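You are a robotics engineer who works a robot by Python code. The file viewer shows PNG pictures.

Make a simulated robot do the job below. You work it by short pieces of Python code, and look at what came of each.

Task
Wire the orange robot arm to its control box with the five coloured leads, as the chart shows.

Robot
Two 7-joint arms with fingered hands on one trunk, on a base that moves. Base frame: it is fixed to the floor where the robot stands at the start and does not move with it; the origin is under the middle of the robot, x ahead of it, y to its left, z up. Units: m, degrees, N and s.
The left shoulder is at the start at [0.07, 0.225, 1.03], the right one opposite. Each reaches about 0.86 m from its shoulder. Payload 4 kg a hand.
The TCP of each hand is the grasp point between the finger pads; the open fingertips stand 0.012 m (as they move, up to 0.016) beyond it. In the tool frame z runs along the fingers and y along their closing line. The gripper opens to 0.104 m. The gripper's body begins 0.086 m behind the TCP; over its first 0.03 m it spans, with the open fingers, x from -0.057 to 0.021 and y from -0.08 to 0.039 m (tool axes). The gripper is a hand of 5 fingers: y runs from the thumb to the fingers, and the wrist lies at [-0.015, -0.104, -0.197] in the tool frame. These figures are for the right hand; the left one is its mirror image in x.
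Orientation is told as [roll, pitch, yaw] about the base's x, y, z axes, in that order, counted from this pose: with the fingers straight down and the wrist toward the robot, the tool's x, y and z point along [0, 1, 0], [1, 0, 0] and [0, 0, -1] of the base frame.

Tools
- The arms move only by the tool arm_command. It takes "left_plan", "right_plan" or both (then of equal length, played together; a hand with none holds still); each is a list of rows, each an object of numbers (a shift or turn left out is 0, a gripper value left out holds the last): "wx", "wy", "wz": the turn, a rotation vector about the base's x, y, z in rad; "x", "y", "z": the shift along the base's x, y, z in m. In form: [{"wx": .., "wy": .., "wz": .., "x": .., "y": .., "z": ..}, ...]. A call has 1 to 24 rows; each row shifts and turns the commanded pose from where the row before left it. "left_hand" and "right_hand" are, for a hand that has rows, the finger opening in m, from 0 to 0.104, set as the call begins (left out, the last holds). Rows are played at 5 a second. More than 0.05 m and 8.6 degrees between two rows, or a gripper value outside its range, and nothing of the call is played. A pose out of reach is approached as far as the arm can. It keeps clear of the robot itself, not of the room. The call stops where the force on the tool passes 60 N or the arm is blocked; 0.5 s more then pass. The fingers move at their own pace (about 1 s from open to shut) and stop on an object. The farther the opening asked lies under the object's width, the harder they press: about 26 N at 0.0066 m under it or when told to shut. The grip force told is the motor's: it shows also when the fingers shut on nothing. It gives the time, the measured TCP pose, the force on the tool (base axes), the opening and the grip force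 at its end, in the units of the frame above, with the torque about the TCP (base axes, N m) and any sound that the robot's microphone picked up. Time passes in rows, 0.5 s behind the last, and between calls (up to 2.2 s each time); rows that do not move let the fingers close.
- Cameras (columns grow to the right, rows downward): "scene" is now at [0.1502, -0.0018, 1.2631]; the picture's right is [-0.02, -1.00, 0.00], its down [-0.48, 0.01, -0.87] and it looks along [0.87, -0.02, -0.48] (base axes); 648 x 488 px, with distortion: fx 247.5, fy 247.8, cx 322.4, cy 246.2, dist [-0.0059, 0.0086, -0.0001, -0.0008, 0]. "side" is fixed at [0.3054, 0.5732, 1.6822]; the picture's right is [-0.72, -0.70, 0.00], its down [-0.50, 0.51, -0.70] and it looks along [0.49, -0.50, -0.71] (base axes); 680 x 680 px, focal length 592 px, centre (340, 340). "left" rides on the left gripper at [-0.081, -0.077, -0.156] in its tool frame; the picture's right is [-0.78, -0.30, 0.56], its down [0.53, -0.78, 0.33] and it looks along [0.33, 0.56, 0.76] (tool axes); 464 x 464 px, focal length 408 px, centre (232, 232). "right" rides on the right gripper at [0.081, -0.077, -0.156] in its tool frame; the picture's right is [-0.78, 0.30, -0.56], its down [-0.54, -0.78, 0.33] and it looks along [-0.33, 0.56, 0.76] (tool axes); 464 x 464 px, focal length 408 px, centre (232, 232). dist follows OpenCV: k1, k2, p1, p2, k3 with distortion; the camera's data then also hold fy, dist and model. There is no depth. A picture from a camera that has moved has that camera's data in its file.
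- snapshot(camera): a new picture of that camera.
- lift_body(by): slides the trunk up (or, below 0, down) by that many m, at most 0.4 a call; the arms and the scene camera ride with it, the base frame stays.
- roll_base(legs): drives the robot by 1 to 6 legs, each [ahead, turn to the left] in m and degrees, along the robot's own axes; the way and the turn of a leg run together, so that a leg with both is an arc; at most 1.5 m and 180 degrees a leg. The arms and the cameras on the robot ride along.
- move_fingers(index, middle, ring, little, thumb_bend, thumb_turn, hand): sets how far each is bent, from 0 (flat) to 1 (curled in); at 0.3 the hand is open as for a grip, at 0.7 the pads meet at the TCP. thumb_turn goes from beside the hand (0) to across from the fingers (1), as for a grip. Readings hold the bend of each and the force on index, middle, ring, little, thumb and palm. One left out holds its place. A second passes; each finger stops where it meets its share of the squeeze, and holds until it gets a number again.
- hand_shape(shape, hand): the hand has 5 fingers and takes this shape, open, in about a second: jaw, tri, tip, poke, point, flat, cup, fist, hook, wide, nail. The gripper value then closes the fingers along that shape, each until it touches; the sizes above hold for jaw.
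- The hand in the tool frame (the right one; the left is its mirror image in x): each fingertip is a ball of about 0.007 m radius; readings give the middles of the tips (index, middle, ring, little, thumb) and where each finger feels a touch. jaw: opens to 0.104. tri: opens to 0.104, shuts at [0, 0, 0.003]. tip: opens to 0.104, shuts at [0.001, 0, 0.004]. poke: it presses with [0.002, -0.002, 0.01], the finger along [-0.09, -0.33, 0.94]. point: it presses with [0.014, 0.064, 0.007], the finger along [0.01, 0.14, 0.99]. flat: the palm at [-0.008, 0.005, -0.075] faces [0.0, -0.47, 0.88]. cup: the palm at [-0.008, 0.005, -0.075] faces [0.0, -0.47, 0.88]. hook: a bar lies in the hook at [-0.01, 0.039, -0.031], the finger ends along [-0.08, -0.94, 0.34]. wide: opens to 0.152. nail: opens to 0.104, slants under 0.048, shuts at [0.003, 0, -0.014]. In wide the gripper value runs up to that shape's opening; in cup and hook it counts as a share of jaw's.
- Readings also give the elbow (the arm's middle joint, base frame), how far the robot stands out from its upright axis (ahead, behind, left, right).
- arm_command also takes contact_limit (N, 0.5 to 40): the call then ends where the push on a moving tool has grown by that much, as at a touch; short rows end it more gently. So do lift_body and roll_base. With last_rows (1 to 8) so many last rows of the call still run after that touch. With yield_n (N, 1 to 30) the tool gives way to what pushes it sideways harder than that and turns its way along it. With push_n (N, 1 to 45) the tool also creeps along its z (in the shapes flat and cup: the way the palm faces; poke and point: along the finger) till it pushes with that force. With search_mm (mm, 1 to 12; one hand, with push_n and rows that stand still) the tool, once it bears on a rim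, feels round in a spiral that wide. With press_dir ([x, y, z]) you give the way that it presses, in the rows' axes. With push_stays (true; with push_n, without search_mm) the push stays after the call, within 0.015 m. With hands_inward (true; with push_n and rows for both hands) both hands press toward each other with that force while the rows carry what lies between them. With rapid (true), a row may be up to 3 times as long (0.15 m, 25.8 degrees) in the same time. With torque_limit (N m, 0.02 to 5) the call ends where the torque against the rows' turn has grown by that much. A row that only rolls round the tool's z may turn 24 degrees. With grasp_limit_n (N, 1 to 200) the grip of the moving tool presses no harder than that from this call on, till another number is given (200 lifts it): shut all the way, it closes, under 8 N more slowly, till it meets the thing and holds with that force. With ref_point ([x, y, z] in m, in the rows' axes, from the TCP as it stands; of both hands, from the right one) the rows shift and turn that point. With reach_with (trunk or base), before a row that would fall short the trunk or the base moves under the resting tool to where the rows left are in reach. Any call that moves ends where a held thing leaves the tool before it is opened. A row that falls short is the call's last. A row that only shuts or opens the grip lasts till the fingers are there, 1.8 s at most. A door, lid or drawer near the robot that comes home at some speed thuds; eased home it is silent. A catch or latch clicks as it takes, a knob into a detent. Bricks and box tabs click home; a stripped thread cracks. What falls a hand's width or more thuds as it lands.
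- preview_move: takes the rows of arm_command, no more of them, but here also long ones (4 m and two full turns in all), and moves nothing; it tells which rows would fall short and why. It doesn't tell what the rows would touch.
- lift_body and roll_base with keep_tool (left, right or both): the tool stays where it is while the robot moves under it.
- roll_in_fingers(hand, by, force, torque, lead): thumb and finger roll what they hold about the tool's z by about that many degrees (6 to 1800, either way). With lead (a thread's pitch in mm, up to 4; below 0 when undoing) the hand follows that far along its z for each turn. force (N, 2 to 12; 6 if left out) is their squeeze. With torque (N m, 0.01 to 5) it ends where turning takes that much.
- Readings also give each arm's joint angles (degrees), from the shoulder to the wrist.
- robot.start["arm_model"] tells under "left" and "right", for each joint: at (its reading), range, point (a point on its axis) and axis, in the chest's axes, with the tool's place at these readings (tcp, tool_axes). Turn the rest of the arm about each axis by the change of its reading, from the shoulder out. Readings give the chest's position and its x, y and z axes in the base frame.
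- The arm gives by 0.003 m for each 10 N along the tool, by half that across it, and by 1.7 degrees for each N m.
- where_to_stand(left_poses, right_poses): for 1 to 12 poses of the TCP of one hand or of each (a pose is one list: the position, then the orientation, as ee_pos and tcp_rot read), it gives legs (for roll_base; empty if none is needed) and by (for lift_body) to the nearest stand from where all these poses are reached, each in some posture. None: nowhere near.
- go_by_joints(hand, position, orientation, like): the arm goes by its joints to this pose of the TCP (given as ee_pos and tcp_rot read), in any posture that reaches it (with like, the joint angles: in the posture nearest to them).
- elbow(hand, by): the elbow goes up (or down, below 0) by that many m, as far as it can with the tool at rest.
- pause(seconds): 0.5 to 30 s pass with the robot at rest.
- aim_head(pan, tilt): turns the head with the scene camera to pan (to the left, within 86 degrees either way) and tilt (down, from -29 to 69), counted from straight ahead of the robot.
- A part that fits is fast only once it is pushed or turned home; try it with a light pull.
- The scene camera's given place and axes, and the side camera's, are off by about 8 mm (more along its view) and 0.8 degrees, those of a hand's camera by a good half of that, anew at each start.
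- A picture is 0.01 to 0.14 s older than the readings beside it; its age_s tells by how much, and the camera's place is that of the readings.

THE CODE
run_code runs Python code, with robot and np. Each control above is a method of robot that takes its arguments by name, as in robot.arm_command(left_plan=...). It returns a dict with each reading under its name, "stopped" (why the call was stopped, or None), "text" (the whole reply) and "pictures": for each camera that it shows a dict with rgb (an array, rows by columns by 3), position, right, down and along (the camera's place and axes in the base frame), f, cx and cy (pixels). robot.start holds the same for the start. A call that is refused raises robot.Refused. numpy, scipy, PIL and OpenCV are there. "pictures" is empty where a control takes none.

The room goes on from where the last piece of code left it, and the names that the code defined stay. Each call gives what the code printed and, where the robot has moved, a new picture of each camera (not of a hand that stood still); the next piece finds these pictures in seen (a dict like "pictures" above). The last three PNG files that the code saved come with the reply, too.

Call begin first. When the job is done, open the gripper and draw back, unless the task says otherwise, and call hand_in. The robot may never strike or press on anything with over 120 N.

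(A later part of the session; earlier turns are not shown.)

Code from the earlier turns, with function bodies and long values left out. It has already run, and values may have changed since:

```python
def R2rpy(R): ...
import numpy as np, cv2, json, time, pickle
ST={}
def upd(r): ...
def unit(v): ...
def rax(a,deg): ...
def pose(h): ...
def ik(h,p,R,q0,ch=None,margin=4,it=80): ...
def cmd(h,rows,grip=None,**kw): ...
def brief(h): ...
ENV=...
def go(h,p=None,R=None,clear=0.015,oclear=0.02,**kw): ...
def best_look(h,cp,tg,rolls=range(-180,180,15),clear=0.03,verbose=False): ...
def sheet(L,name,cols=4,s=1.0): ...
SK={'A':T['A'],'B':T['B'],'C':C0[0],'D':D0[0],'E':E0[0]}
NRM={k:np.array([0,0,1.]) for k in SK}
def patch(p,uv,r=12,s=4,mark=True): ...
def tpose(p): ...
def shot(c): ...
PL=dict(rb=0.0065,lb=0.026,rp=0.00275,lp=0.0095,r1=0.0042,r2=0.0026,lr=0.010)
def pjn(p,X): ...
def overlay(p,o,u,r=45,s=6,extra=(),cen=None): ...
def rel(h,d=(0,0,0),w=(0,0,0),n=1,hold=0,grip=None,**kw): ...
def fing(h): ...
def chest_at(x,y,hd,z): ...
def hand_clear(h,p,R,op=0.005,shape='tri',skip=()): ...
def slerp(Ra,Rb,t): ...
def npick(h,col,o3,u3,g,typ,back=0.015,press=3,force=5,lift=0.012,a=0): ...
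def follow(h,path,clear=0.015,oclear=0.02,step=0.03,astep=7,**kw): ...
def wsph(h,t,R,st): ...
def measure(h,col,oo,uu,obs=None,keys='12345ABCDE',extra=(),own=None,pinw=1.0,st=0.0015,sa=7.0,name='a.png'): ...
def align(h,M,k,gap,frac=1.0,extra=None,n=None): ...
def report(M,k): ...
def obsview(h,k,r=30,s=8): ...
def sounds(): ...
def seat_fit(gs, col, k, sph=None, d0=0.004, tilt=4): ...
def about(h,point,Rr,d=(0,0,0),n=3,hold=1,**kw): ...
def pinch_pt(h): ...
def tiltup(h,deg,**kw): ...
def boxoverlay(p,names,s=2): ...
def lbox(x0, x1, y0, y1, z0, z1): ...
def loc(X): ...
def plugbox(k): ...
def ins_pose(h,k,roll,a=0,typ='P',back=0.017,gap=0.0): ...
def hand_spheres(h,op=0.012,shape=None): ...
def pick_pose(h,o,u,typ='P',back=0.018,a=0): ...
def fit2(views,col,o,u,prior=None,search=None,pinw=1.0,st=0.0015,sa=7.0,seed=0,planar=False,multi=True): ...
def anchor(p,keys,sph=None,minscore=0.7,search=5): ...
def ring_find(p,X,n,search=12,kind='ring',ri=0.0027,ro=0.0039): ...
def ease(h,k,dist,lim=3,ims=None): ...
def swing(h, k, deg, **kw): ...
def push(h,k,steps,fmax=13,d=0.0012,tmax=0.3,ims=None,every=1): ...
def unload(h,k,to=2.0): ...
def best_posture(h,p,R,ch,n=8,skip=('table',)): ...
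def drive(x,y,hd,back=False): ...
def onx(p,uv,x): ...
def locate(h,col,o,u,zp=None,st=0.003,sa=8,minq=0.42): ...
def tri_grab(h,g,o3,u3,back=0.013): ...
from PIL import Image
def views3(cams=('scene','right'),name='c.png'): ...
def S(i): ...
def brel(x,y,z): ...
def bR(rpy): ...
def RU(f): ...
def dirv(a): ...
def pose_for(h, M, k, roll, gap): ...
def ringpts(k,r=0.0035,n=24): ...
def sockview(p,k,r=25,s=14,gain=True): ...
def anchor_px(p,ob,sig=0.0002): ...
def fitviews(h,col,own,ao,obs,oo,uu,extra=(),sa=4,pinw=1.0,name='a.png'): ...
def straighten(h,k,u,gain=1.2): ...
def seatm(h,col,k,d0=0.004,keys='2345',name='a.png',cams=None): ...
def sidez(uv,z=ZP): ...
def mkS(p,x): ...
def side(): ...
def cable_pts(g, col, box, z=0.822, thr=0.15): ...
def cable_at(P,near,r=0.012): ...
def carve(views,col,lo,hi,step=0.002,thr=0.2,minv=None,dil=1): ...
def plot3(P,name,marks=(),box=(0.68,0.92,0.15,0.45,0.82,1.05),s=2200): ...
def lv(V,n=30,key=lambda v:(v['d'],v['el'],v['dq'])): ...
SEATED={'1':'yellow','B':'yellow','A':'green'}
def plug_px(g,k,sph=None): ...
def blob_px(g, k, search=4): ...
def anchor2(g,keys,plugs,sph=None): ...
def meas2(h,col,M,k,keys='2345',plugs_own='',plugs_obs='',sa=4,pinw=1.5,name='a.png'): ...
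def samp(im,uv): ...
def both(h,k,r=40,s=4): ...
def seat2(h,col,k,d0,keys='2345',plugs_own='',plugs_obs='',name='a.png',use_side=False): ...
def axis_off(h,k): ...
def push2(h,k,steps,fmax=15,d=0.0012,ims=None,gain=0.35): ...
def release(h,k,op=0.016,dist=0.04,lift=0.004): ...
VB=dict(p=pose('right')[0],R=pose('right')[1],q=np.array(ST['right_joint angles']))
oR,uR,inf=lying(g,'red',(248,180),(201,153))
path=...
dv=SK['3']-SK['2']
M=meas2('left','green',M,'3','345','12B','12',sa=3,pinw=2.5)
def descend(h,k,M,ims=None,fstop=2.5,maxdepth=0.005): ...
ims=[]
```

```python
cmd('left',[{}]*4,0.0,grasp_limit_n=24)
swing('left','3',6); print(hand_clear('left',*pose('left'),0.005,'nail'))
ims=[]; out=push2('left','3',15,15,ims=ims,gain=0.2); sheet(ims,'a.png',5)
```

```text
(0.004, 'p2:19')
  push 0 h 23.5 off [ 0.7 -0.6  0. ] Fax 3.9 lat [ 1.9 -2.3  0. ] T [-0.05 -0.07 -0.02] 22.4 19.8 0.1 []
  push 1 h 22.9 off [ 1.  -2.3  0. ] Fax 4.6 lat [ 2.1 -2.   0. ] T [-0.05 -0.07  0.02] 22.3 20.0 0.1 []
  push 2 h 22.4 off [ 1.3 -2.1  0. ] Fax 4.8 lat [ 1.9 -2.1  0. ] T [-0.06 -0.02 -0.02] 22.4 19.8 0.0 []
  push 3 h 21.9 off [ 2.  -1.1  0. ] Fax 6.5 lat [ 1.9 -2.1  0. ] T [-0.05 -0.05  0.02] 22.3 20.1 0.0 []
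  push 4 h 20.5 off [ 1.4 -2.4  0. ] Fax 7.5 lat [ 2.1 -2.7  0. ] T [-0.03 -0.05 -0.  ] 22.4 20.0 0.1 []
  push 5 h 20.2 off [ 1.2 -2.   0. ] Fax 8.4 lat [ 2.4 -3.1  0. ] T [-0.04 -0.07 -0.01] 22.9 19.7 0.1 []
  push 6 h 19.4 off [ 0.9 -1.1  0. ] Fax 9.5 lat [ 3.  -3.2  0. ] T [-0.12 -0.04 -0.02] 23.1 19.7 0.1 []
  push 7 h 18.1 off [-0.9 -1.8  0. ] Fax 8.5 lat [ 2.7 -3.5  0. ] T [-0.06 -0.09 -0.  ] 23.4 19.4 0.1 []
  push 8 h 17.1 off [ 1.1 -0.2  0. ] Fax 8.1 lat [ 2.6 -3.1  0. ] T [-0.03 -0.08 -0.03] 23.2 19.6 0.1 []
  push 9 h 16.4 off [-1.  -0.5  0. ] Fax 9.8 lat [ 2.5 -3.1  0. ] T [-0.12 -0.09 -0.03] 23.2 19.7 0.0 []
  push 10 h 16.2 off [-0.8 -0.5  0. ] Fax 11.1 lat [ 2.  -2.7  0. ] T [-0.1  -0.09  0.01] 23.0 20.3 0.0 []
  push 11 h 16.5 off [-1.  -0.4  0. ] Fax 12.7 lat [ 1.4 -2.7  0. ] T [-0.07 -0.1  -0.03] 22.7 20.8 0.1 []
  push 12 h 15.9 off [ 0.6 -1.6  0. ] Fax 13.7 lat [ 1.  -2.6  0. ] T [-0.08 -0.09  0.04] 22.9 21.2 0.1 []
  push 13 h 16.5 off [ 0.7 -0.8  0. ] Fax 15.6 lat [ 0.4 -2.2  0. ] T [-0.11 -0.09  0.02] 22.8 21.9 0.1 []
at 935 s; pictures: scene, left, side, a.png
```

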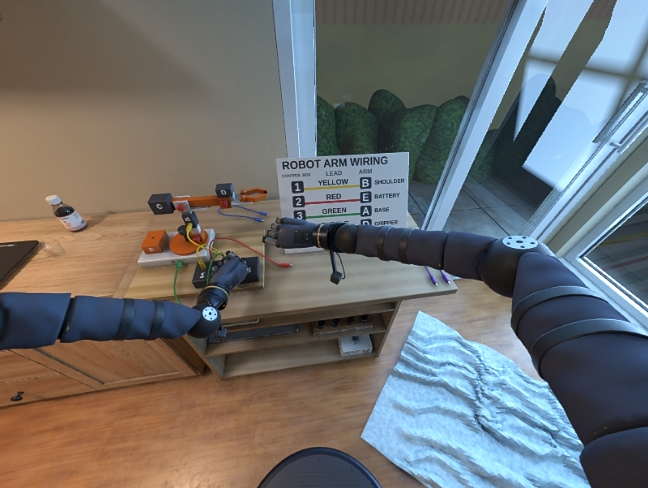

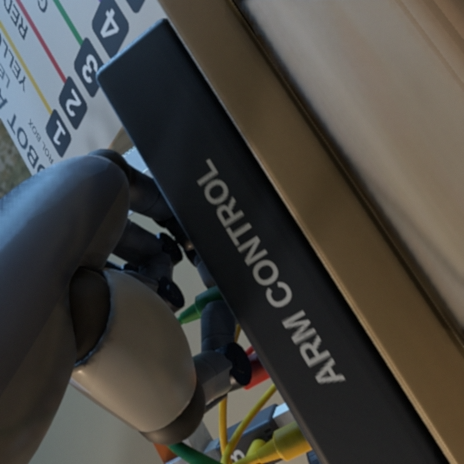

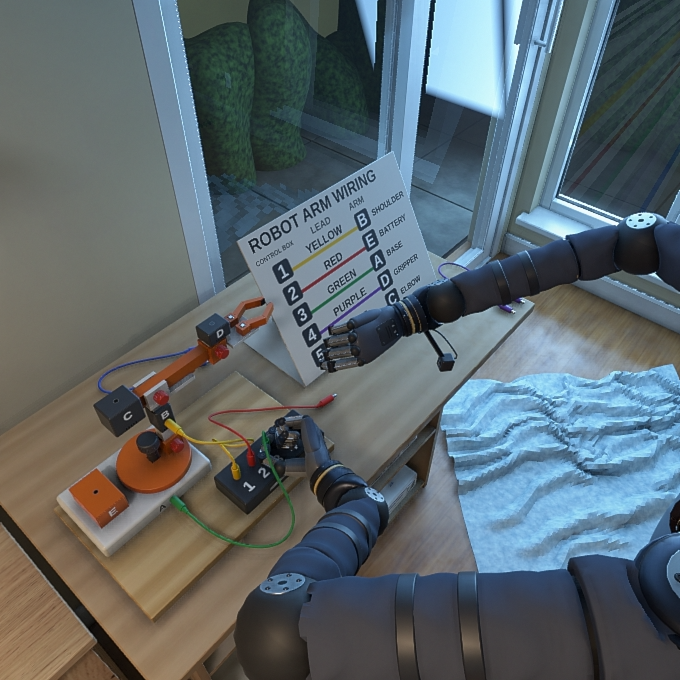

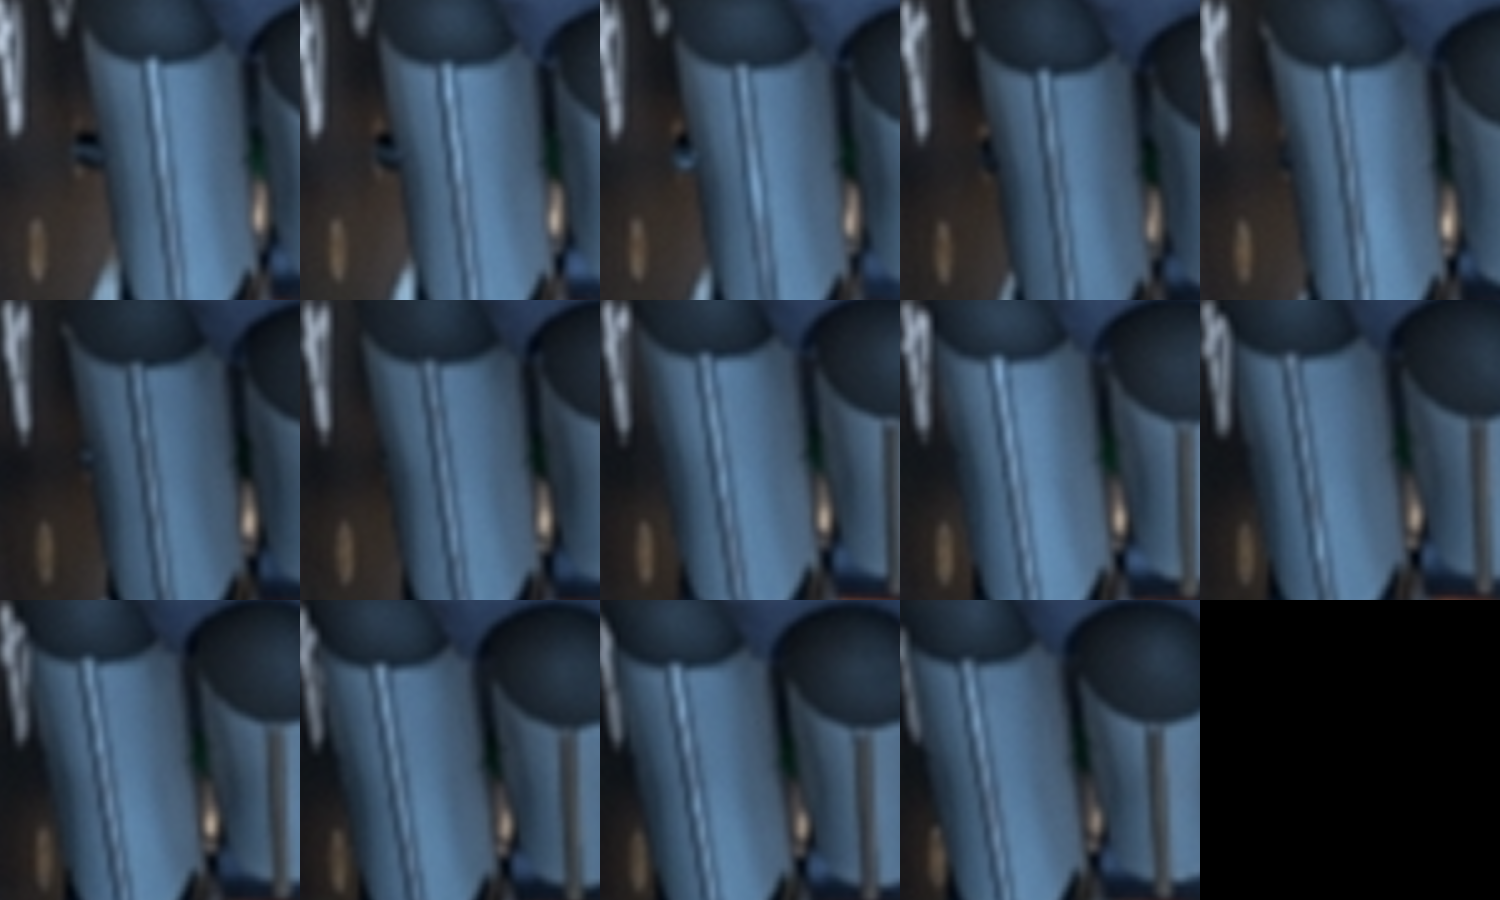

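```python
unload('left','3',2); rel('left',[0.0006,-0.001,0],hold=2)
release('left','3')
rel('left',[-0.01,-0.02,0.035],n=3,hold=1)
SEATED['3']='green'; ENV['p3']=plugbox('3')
o_,u_=seat2('left','green','3',0.0005,'45','12B','12')
```

```text
unloaded [2.8, -3.55, 1.55]
  unloaded [1.79, -3.15, 1.17]
  left open 0.0169 gf 0.1 ff [0.0, 0.0, 0.0, 0.0, 0.0, 0.0] F [0.64, -0.72, 0.34] tips [-0.0027, 0.0157, -0.0145] [-0.0023, -0.0164, -0.0148] []
left pos [0.7521, 0.2675, 0.8952] rot [83.3, 3.3, -60.3] F [-0.3, -0.9, -0.3] open 0.0169 gf 0.0 q [74.2, 47.1, -122.9, 103.6, -35.7, -66.9, 40.6] stop None
   marks left [('p1', [-5.3, -0.4], 0.477), ('p2', [-2.4, -1.6], 0.48), ('pB', [-3.1, -1.4], 0.499)]
   anchor left [-0.4  0.6 -0.7] [-0.27  0.03  0.09]
   marks right [('4', [-1.0, -0.4], 27), ('5', [-1.4, -0.2], 21), ('p1', [-1.1, -0.1], 0.469), ('p2', [-1.2, -0.4], 0.457)]
   anchor right [ 0.1 -0.   0.4] [ 0.06 -0.02 -0.  ]
  out -0.3 mm u [-0.024 -0.013 -1.   ] 0.431 [(196, 0.42), (129, 0.46)] pinch [-46.9 -37.6  69.3]
at 945 s; pictures: scene, left, side, a.png
```

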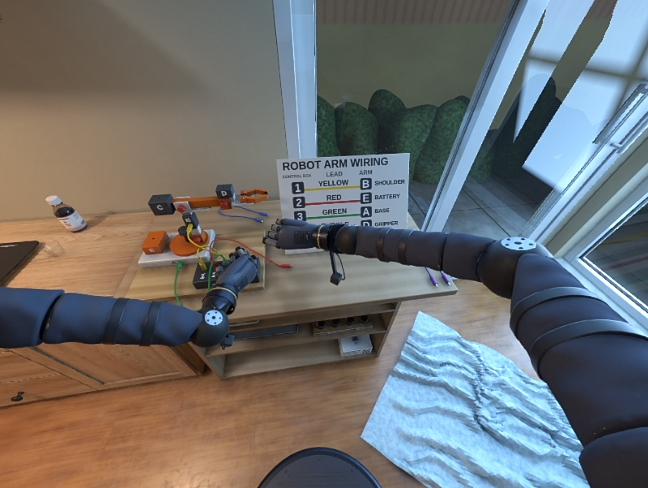

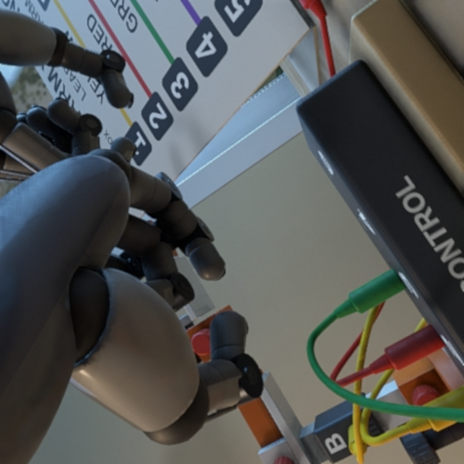

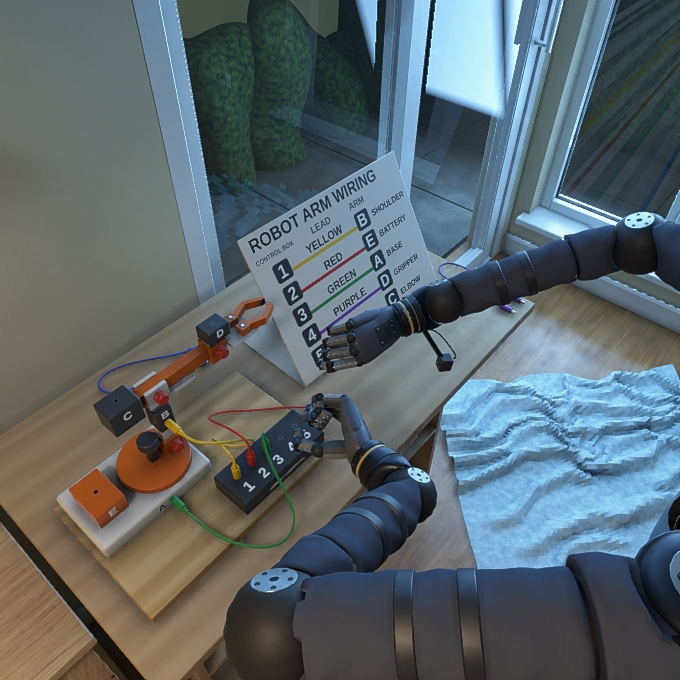

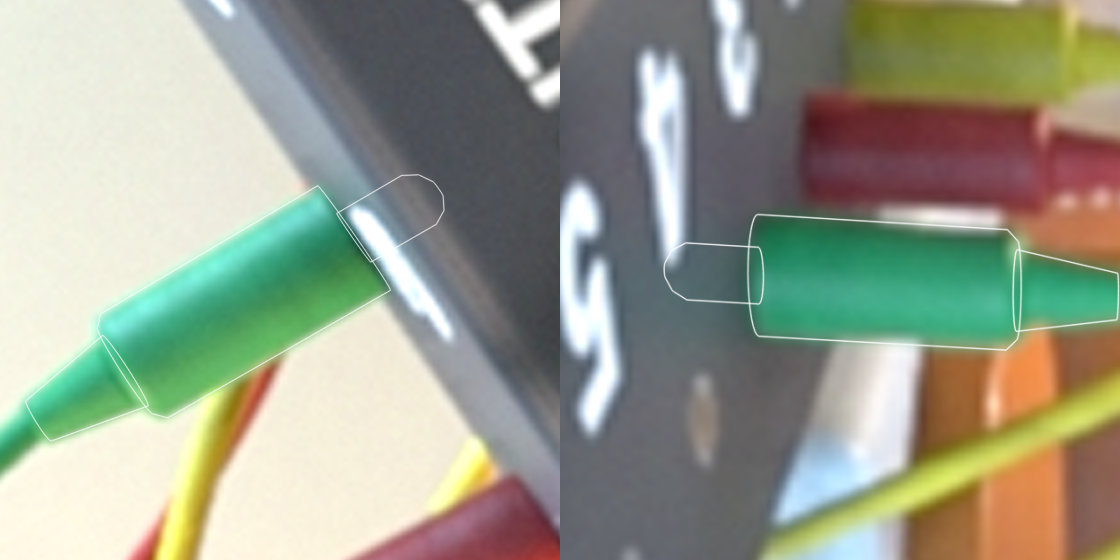

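```python
p0,R0_=pose('right'); follow('right',[(p0+[-0.03,-0.05,0.05],R0_),(np.array([0.64,-0.22,1.12]),slerp(R0_,bR([0,-20,20]),0.5))])
for dy in (-8,-15,-20):
  for a in (0,4):
    pp,Rp=pick_pose('left',oR-uR*0.018,rax([0,0,1],dy)@uR,'P',0.0,a); print(dy,a,hand_clear('left',pp,Rp,0.021,'nail',skip=('table','shelf')))
for phi in (-10,-20,-30,-40,-50,-60,-75):
    print(phi,[ (a,hand_clear('left',*ins_pose('left','E',phi,a,'P',0.0175),0.005,'nail')) for a in (0,5,10)])
```

```text
right pos [0.6424, -0.2194, 1.1211] rot [-29.5, -31.6, 63.2] F [-1.1, 0.2, -0.1] open 0.0231 gf 0.0 q [29.0, 68.5, -18.4, 121.2, -92.0, 36.2, 146.0] stop None
-8 0 (0.0044, 'chart:4')
-8 4 (0.0041, 'chart:4')
-15 0 (0.0064, 'chart:8')
-15 4 (0.0064, 'chart:8')
-20 0 (0.0079, 'chart:8')
-20 4 (0.0079, 'chart:8')
-10 [(0, (0.0002, 'table:75')), (5, (0.0073, 'batt:8')), (10, (0.0075, 'batt:8'))]
-20 [(0, (0.0054, 'batt:5')), (5, (0.0066, 'batt:6')), (10, (0.0073, 'batt:8'))]
-30 [(0, (0.0043, 'batt:5')), (5, (0.0059, 'batt:5')), (10, (0.0071, 'batt:6'))]
-40 [(0, (0.005, 'batt:6')), (5, (0.006, 'batt:6')), (10, (0.0072, 'batt:6'))]
-50 [(0, (0.0053, 'batt:6')), (5, (0.0064, 'batt:6')), (10, (0.0072, 'batt:7'))]
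-60 [(0, (0.0058, 'batt:6')), (5, (0.0066, 'batt:7')), (10, (0.0072, 'batt:7'))]
-75 [(0, (0.0059, 'batt:6')), (5, (0.0066, 'batt:7')), (10, (0.0072, 'batt:7'))]
at 951 s; pictures: scene, right, side
```

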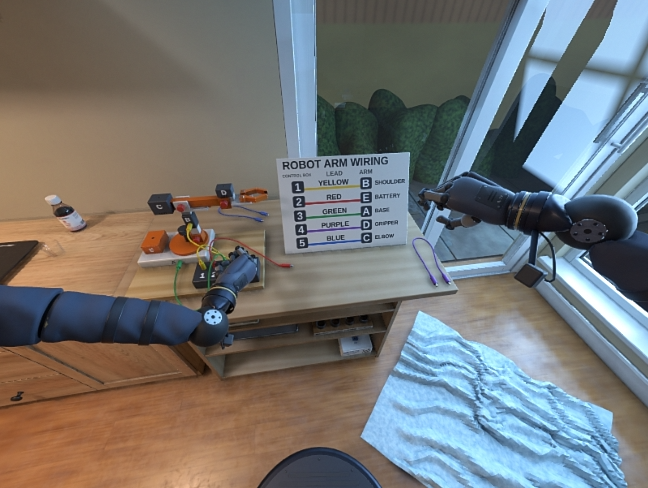

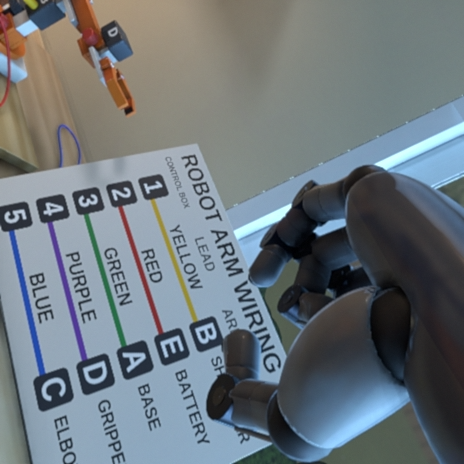

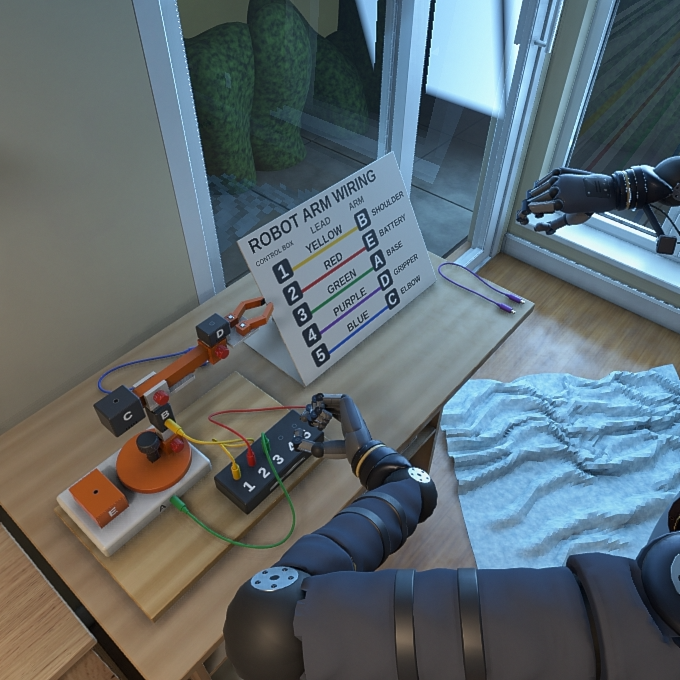

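```python
p0,R0_=pose('left'); follow('left',[(p0+[-0.02,-0.01,0.08],R0_),(np.array([0.68,0.27,1.13]),slerp(R0_,bR([0,-20,-20]),0.6))])
pr=np.array([0.60,-0.28,1.15]); Rr=bR([0,-20,15]); qq,e=ik('right',pr,Rr,[94,95,-79,115,94,-46,2]); print(qq.round(),e)
r=upd(robot.go_by_joints(hand='right',position=pr.tolist(),orientation=[float(x) for x in R2rpy(Rr)],like=[float(x) for x in qq])); brief('right')
pp,Rp=pick_pose('left',oR-uR*0.018,rax([0,0,1],-15)@uR,'P',0.0,4)
pE,RE=ins_pose('left','E',-22,4,'P',0.0175)
for st in [(0.22,0.25,-5,1.22),(0.2,0.3,0,1.22),(0.25,0.25,5,1.22),(0.22,0.35,-5,1.22),(0.15,0.3,0,1.18)]:
    print(st,best_posture('left',pp,Rp,chest_at(*st))[:1],best_posture('left',pE,RE,chest_at(*st))[:1])
```

```text
left pos [0.6785, 0.2724, 1.1318] rot [35.9, -17.4, -43.1] F [-0.8, 0.3, -0.7] open 0.0169 gf 0.0 q [104.1, 72.7, -96.6, 132.2, 40.7, -57.4, 30.3] stop None
[ 94.  84. -77. 129.  69. -54.  38.] 3.41652127413443e-05
right pos [0.5991, -0.2795, 1.1505] rot [0.0, -19.8, 10.8] F [-0.2, 0.1, -0.1] open 0.0221 gf 0.0 q [79.1, 84.0, -62.6, 129.3, 68.0, -55.4, 37.7] stop None
(0.22, 0.25, -5, 1.22) [(0.077, 'p3:6', 30, [69, 7, -99, 76, 37, -54, 73])] [(0.101, 'cab:7', 67, [23, 51, -32, 74, -27, 48, -11])]
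(0.2, 0.3, 0, 1.22) [(0.081, 'p3:6', 12, [68, -11, -98, 53, 43, -49, 62])] [(0.101, 'cab:7', 65, [37, 42, -47, 69, -28, 43, -11])]
(0.25, 0.25, 5, 1.22) [(0.077, 'p3:6', 18, [67, -5, -100, 71, 37, -54, 69])] [(0.101, 'cab:7', 67, [34, 44, -45, 73, -29, 48, -10])]
(0.22, 0.35, -5, 1.22) [(0.078, 'p3:6', 11, [67, -12, -97, 53, 40, -53, 68])] [(0.101, 'cab:7', 62, [28, 47, -44, 82, -25, 32, -13])]
(0.15, 0.3, 0, 1.18) [(0.083, 'p3:7', 7, [72, -16, -95, 39, 54, -46, 48])] [(0.101, 'cab:7', 57, [49, 38, -53, 59, -26, 46, -7])]
at 957 s; pictures: scene, right, left, side
```

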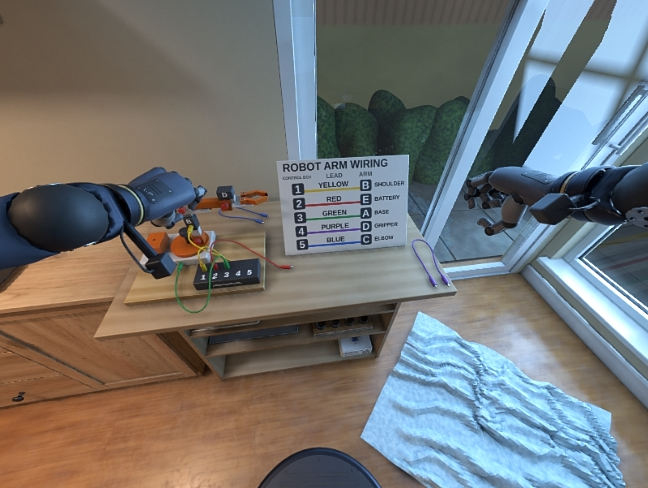

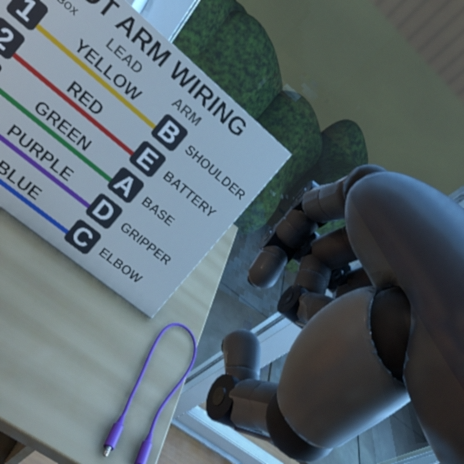

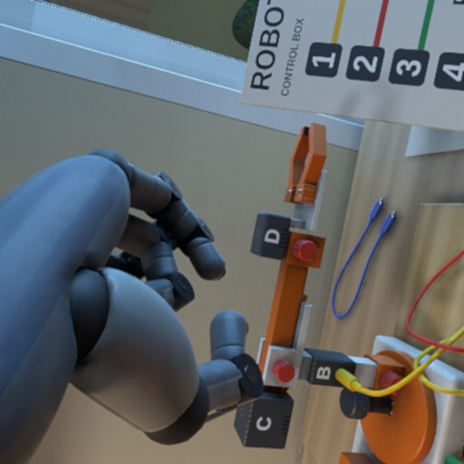

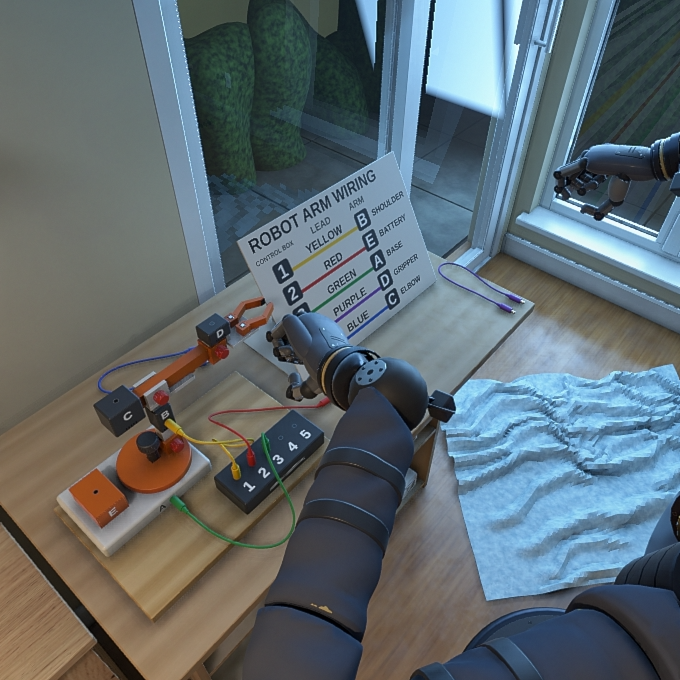

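```python
drive(0.22,0.27,-5); brief('left'); brief('right')
def sock_obs(g,keys='45CDE'):
    out={}
    for k in keys:
        f=ring_find(g,SK[k],NRM[k],search=6,kind='dot' if k in 'AE' else 'ring')
        if f and f[1]>0.6: out[k]=f
    return out
OBS=[]
def look_at(h,cp,tg):
    L=best_look(h,np.array(cp),np.array(tg)); dq,roll,p,R=L[0]; go(h,p,R,clear=0.03,quiet=True); upd(robot.pause(seconds=0.5)); g=shot(h); return g
g=look_at('left',[0.70,0.47,1.24],[0.84,0.40,0.95]); OBS.append(g)
print({k:((f[0]-pjn(g,SK[k])[0]).round(1),round(f[1],2)) for k,f in sock_obs(g).items()})
```

```text
base [0.2216, 0.2734, -4.9] None [0.567, 0.27, 0.602, 0.621]
left pos [0.7829, 0.4908, 1.1314] rot [36.0, -17.4, -43.9] F [0.5, 0.2, 0.2] open 0.0169 gf 0.1 q [104.8, 72.6, -98.7, 132.3, 39.2, -56.8, 31.4] stop None
right pos [0.6963, -0.0576, 1.1498] rot [0.0, -19.8, 10.1] F [-0.2, -0.2, 0.4] open 0.0221 gf 0.1 q [78.8, 84.0, -62.4, 129.3, 67.9, -55.3, 37.8] stop None
{'4': (array([0.5, 0. ]), 0.75), '5': (array([ 0. , -0.2]), 0.82), 'C': (array([ 0. , -0.2]), 0.95)}
at 969 s; pictures: scene, right, left, side
```

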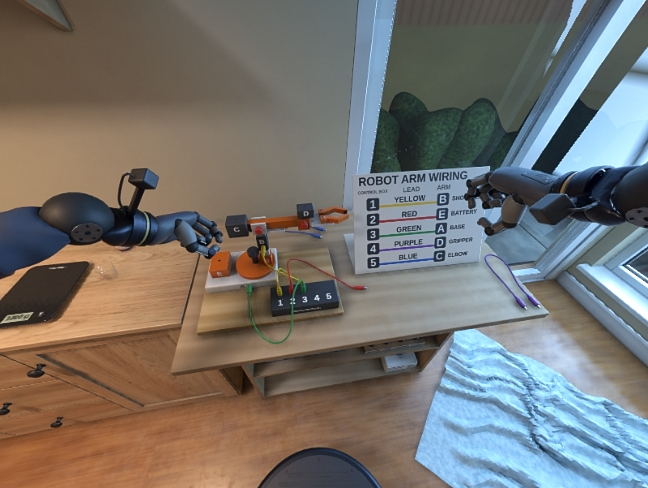

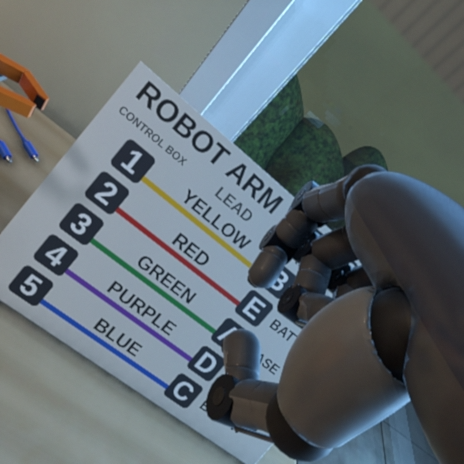

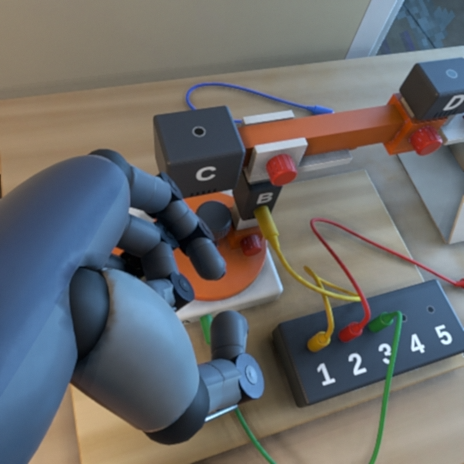

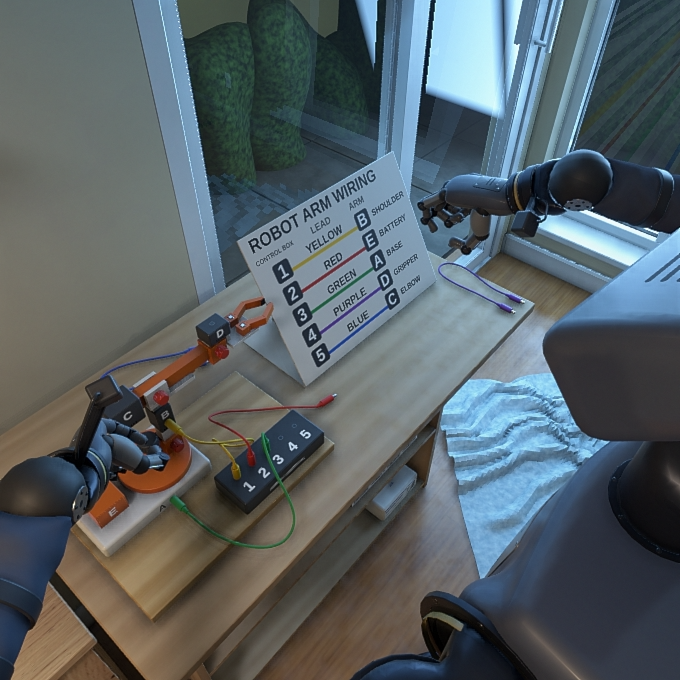

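```python
sheet(sockview(g,'D',12,20)+sockview(g,'C',12,20),'a.png',4)
p0,R0_=pose('right'); follow('right',[(np.array([0.62,-0.20,1.15]),R0_)])
p0,R0_=pose('left'); path=[(np.array([0.72,0.33,1.12]),slerp(R0_,Rp,0.5)),(pp+[-0.03,0.02,0.20],Rp),(pp+[-0.004,0,0.036],Rp)]
follow('left',path,clear=0.008)
cmd('left',[{}]*3,0.021)
g,o3,u3=locate('left','red',oR,uR)
```

```text
right pos [0.6211, -0.2015, 1.1495] rot [0.0, -19.8, 10.1] F [0.7, 0.0, -0.2] open 0.0221 gf 0.1 q [81.3, 109.9, -69.8, 120.8, 102.3, -42.0, -4.2] stop None
left pos [0.7778, 0.1086, 0.849] rot [-3.9, -0.1, -22.1] F [-0.3, -0.5, 0.1] open 0.0169 gf 0.1 q [80.2, 2.3, -109.4, 77.0, 45.6, -52.2, 81.5] stop None
plug [0.781  0.0882 0.826 ] [-0.1265 -0.992   0.    ] [(158, 0.44)] 0.442
at 976 s; pictures: scene, right, left, side, a.png, b.png
```

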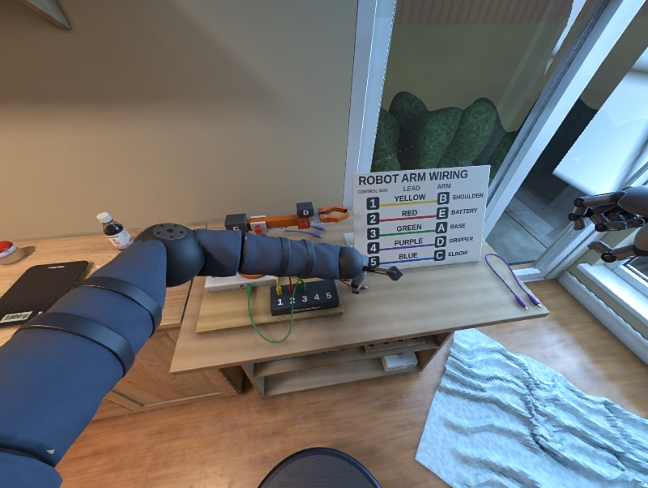

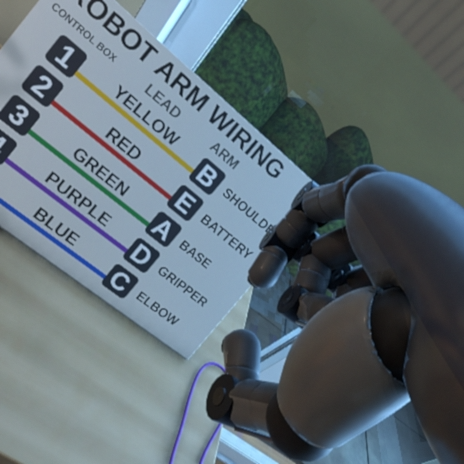

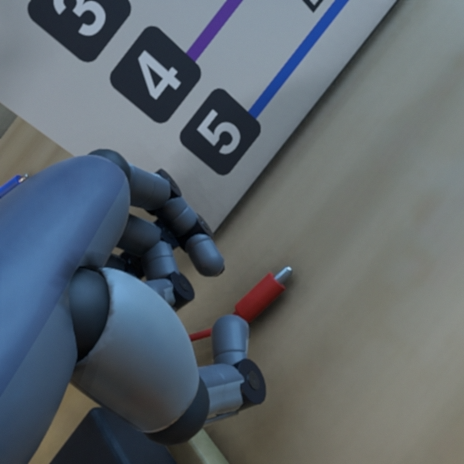

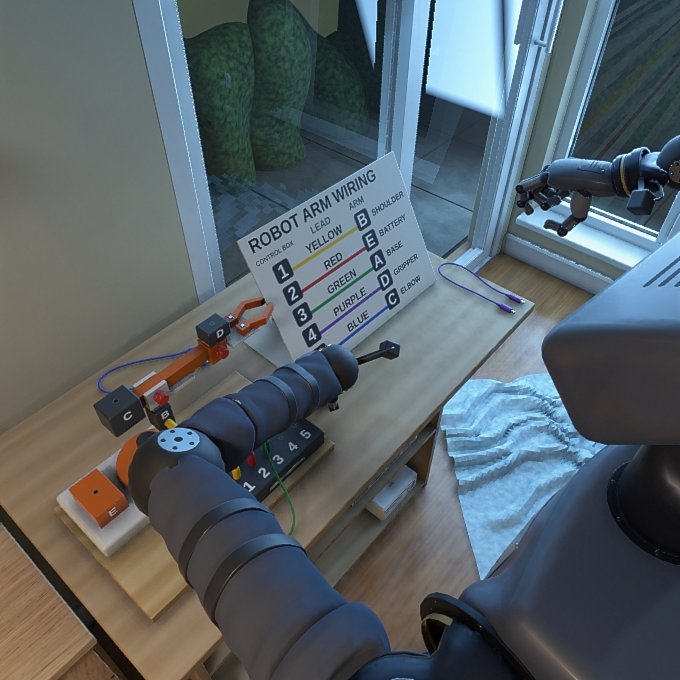

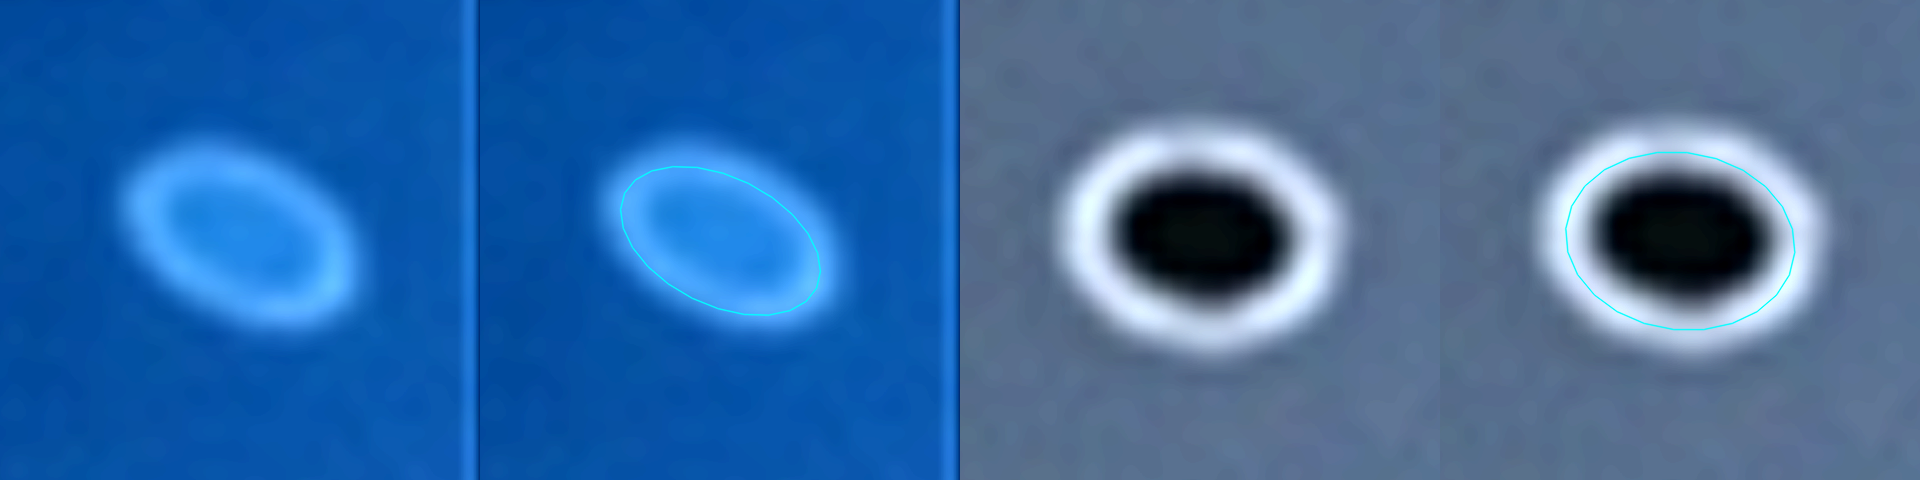

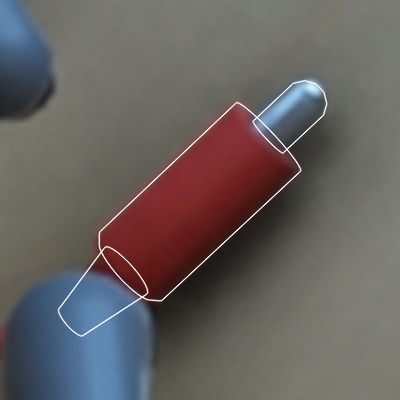

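```python
r=npick('left','red',o3-u3*0.0185,rax([0,0,1],-14)@u3,g,'P',back=0.0,a=4)
for f in (9,14,18):
    r=cmd('left',[{}]*4,0.0,grasp_limit_n=f)
fing('left')
M=measure('left','red',np.array([-0.021,-0.002,-0.013]),unit([-1.,0.03,0.06]),obs=[],keys='',sa=4)
```

```text
left pos [0.7848, 0.1086, 0.8129] rot [-4.0, 0.0, -21.2] F [0.4, -0.6, -0.1] open 0.0213 gf 0.1 q [76.3, 0.2, -110.9, 70.8, 43.2, -48.9, 82.0] stop stopped in row 11 (left hand): the force on the tool changed by as much as was asked; the commanded pose now lies on the row's line, as far along as the tool got
  left open 0.0211 gf 0.0 ff [2.7, 0.1, 0.0, 0.1, 0.3, 0.1] F [-0.51, 0.42, 2.46] tips [-0.0028, 0.0179, -0.0137] [-0.0026, -0.0184, -0.0143] ['left_touch: [[-0.0054, 0.0149, -0.0071], -, -, -, [0.0015, -0.0207, -0.0065]]']
  left open 0.0089 gf 4.9 ff [5.9, 0.1, 0.1, 0.1, 3.4, 0.0] F [0.78, -0.02, 2.66] tips [-0.003, 0.0098, -0.0134] [-0.003, -0.013, -0.0166] ['left_touch: [[-0.0052, 0.0079, -0.0112], -, -, -, [-0.002, -0.0065, -0.013]]']
left pos [0.7845, 0.1084, 0.8234] rot [-4.0, 0.0, -21.2] F [-0.2, -0.5, -0.2] open 0.006 gf 5.2 q [77.1, 0.6, -110.1, 72.1, 43.7, -50.1, 81.6] stop None
  left open 0.006 gf 5.2 ff [3.3, 0.0, 0.1, 0.0, 3.4, 0.0] F [0.78, -0.02, 2.66] tips [-0.0029, 0.0093, -0.0134] [-0.0034, -0.0125, -0.015] ['left_touch: [[-0.0033, 0.0037, -0.0128], -, -, -, [-0.0024, -0.0066, -0.0134]]']
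  left open 0.0041 gf 17.8 ff [14.9, 0.1, 0.0, 0.0, 14.9, 0.0] F [0.18, -0.18, -0.22] tips [-0.0039, 0.0088, -0.0124] [-0.0026, -0.0104, -0.0151] ['left_touch: [[-0.002, 0.004, -0.0094], -, -, -, [-0.0019, -0.0065, -0.0113]]']
   no anchor in left
plug world [0.777  0.09   0.8299] [-0.3038 -0.9043 -0.2998] tip [0.7742 0.0819 0.8272] | tool [-0.02   -0.001  -0.0058] [-0.9296  0.0431  0.366 ] [(161, 0.43)] 0.423 [[0.0, -0.0]] [(np.float64(0.424), 2.4), (np.float64(0.424), 1.4), (np.float64(0.424), 2.0), (np.float64(0.423), 1.5), (np.float64(0.423), 2.5)]
at 988 s; pictures: scene, left, side, a.png
```

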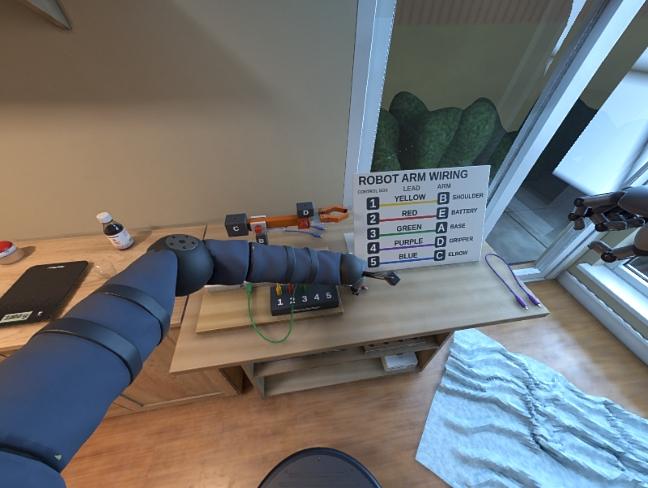

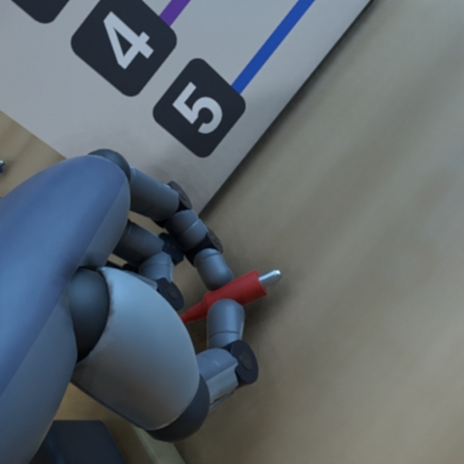

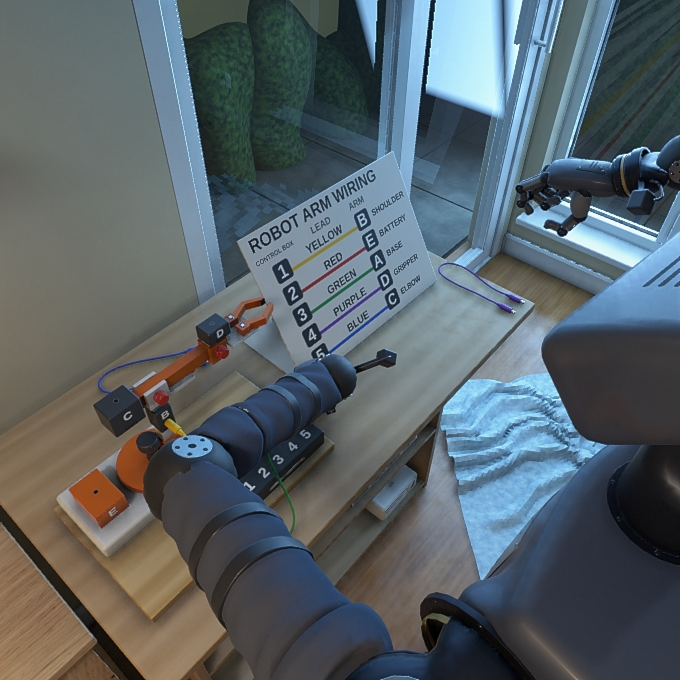

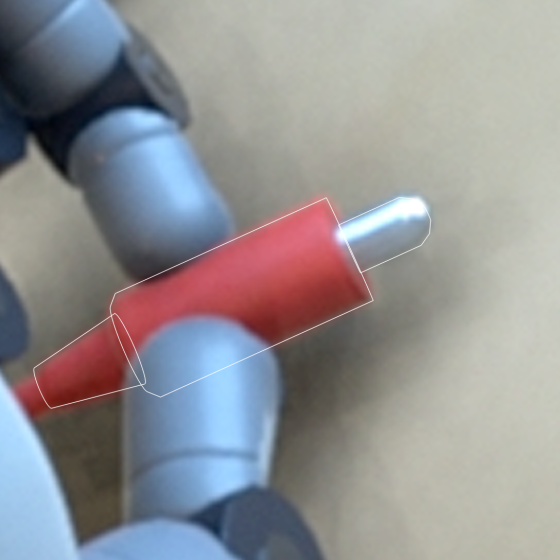

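```python
cmd('left',[{}]*4,0.0,grasp_limit_n=6)
r=rel('left',[0,0,-0.013],n=14,contact_limit=2.5); brief('left'); fing('left')
cmd('left',[{}]*4,0.021); rel('left',[-0.003,0,0.033],n=5,hold=1)
upd(robot.pause(seconds=0.5)); g=shot('left'); Image.fromarray(np.asarray(g['rgb'])).resize((800,800),Image.LANCZOS).save('a.png')
g,o3,u3=locate('left','red',M['o'],M['u'],st=0.004,sa=10)
```

```text
left pos [0.7848, 0.1064, 0.816] rot [-4.1, 0.0, -21.2] F [-0.5, 0.3, 2.0] open 0.0045 gf 5.7 q [76.2, 0.4, -110.2, 71.2, 43.1, -49.5, 81.6] stop stopped in row 11 (left hand): the force on the tool changed by as much as was asked; the commanded pose now lies on the row's line, as far along as the tool got
  left open 0.0045 gf 5.7 ff [7.9, 0.0, 0.1, 0.0, 7.7, 0.1] F [0.19, -0.23, -0.12] tips [-0.0045, 0.0081, -0.013] [-0.0035, -0.0118, -0.0147] ['left_touch: [[-0.0024, 0.0038, -0.0105], -, -, -, [-0.0026, -0.0064, -0.0123]]']
plug [0.7771 0.0899 0.826 ] [-0.4064 -0.9137  0.    ] [(149, 0.47)] 0.467
at 996 s; pictures: scene, left, side, a.png, b.png
```

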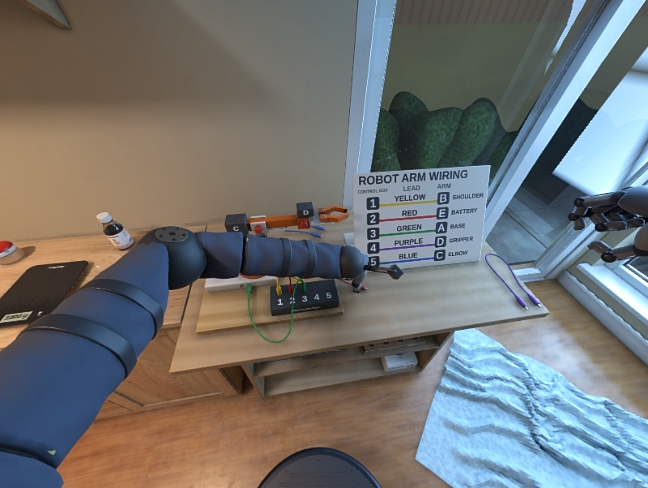

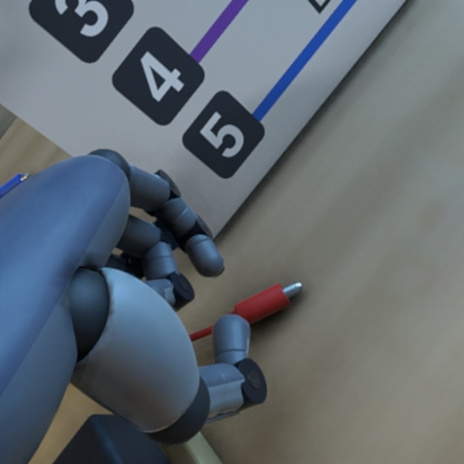

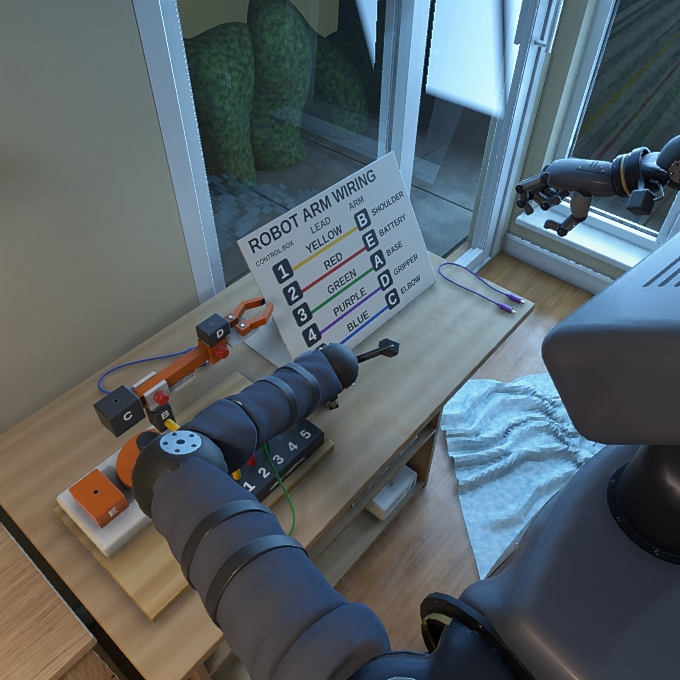

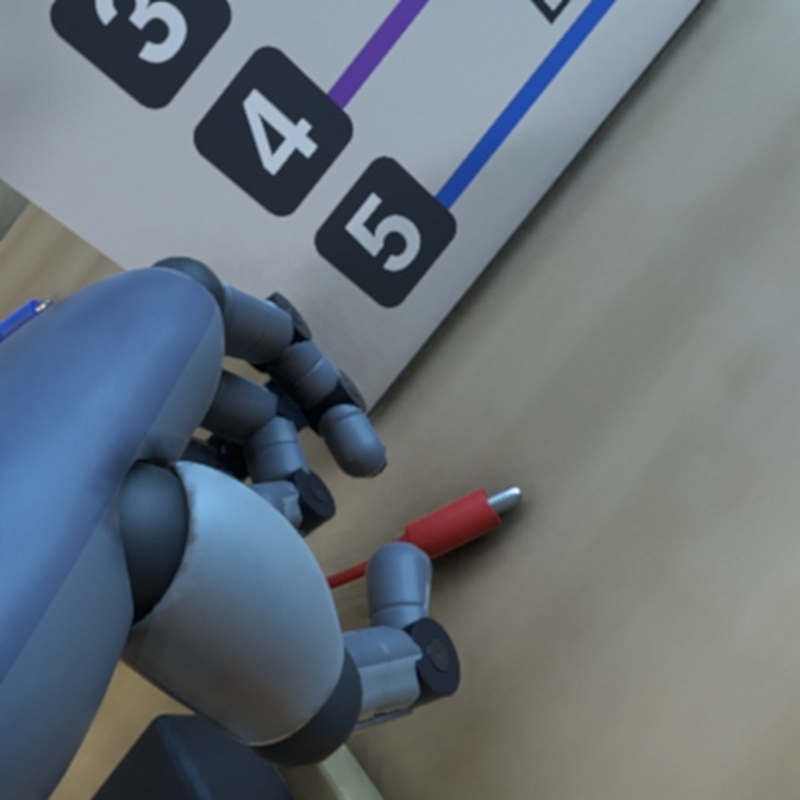

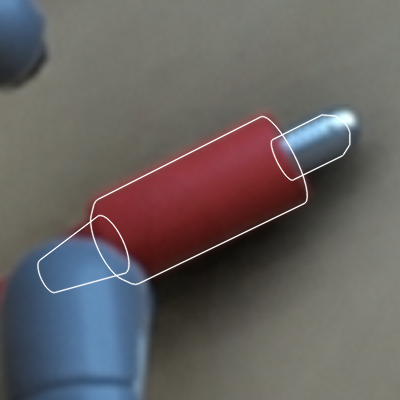

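```python
t,R=tpose(g); sp=wsph('left',t,R,g['st'])
def rest_prior(o,u):
    low=o[:,2]-0.006*np.sqrt(1-u[:,2]**2); return ((low-0.820)/0.0004)**2+(np.maximum(u[:,2],0)/0.01)**2
o4,u4,inf=fit2([(dict(g),sp)],'red',o3,unit(u3+[0,0,-0.15]),rest_prior,sa=8,pinw=1.5); print(o4,u4,inf)
Image.fromarray(overlay(g,o4,u4,50,5)).save('b.png')
gs_=shot('scene'); Image.fromarray(patch(gs_,(335,280),40,10,False)).save('a.png')
```

```text
[0.7766 0.0888 0.8259] [-0.332  -0.9258 -0.1809] {'n': [(160, 0.54)], 'rms': 0.541, 'med': [[-0.0, 0.0]], 'alt': [(np.float64(0.545), 0.8), (np.float64(0.539), 0.7), (np.float64(0.533), 1.6), (np.float64(0.533), 8.2), (np.float64(0.53), 9.7)]}
at 996 s; pictures: b.png, a.png
```

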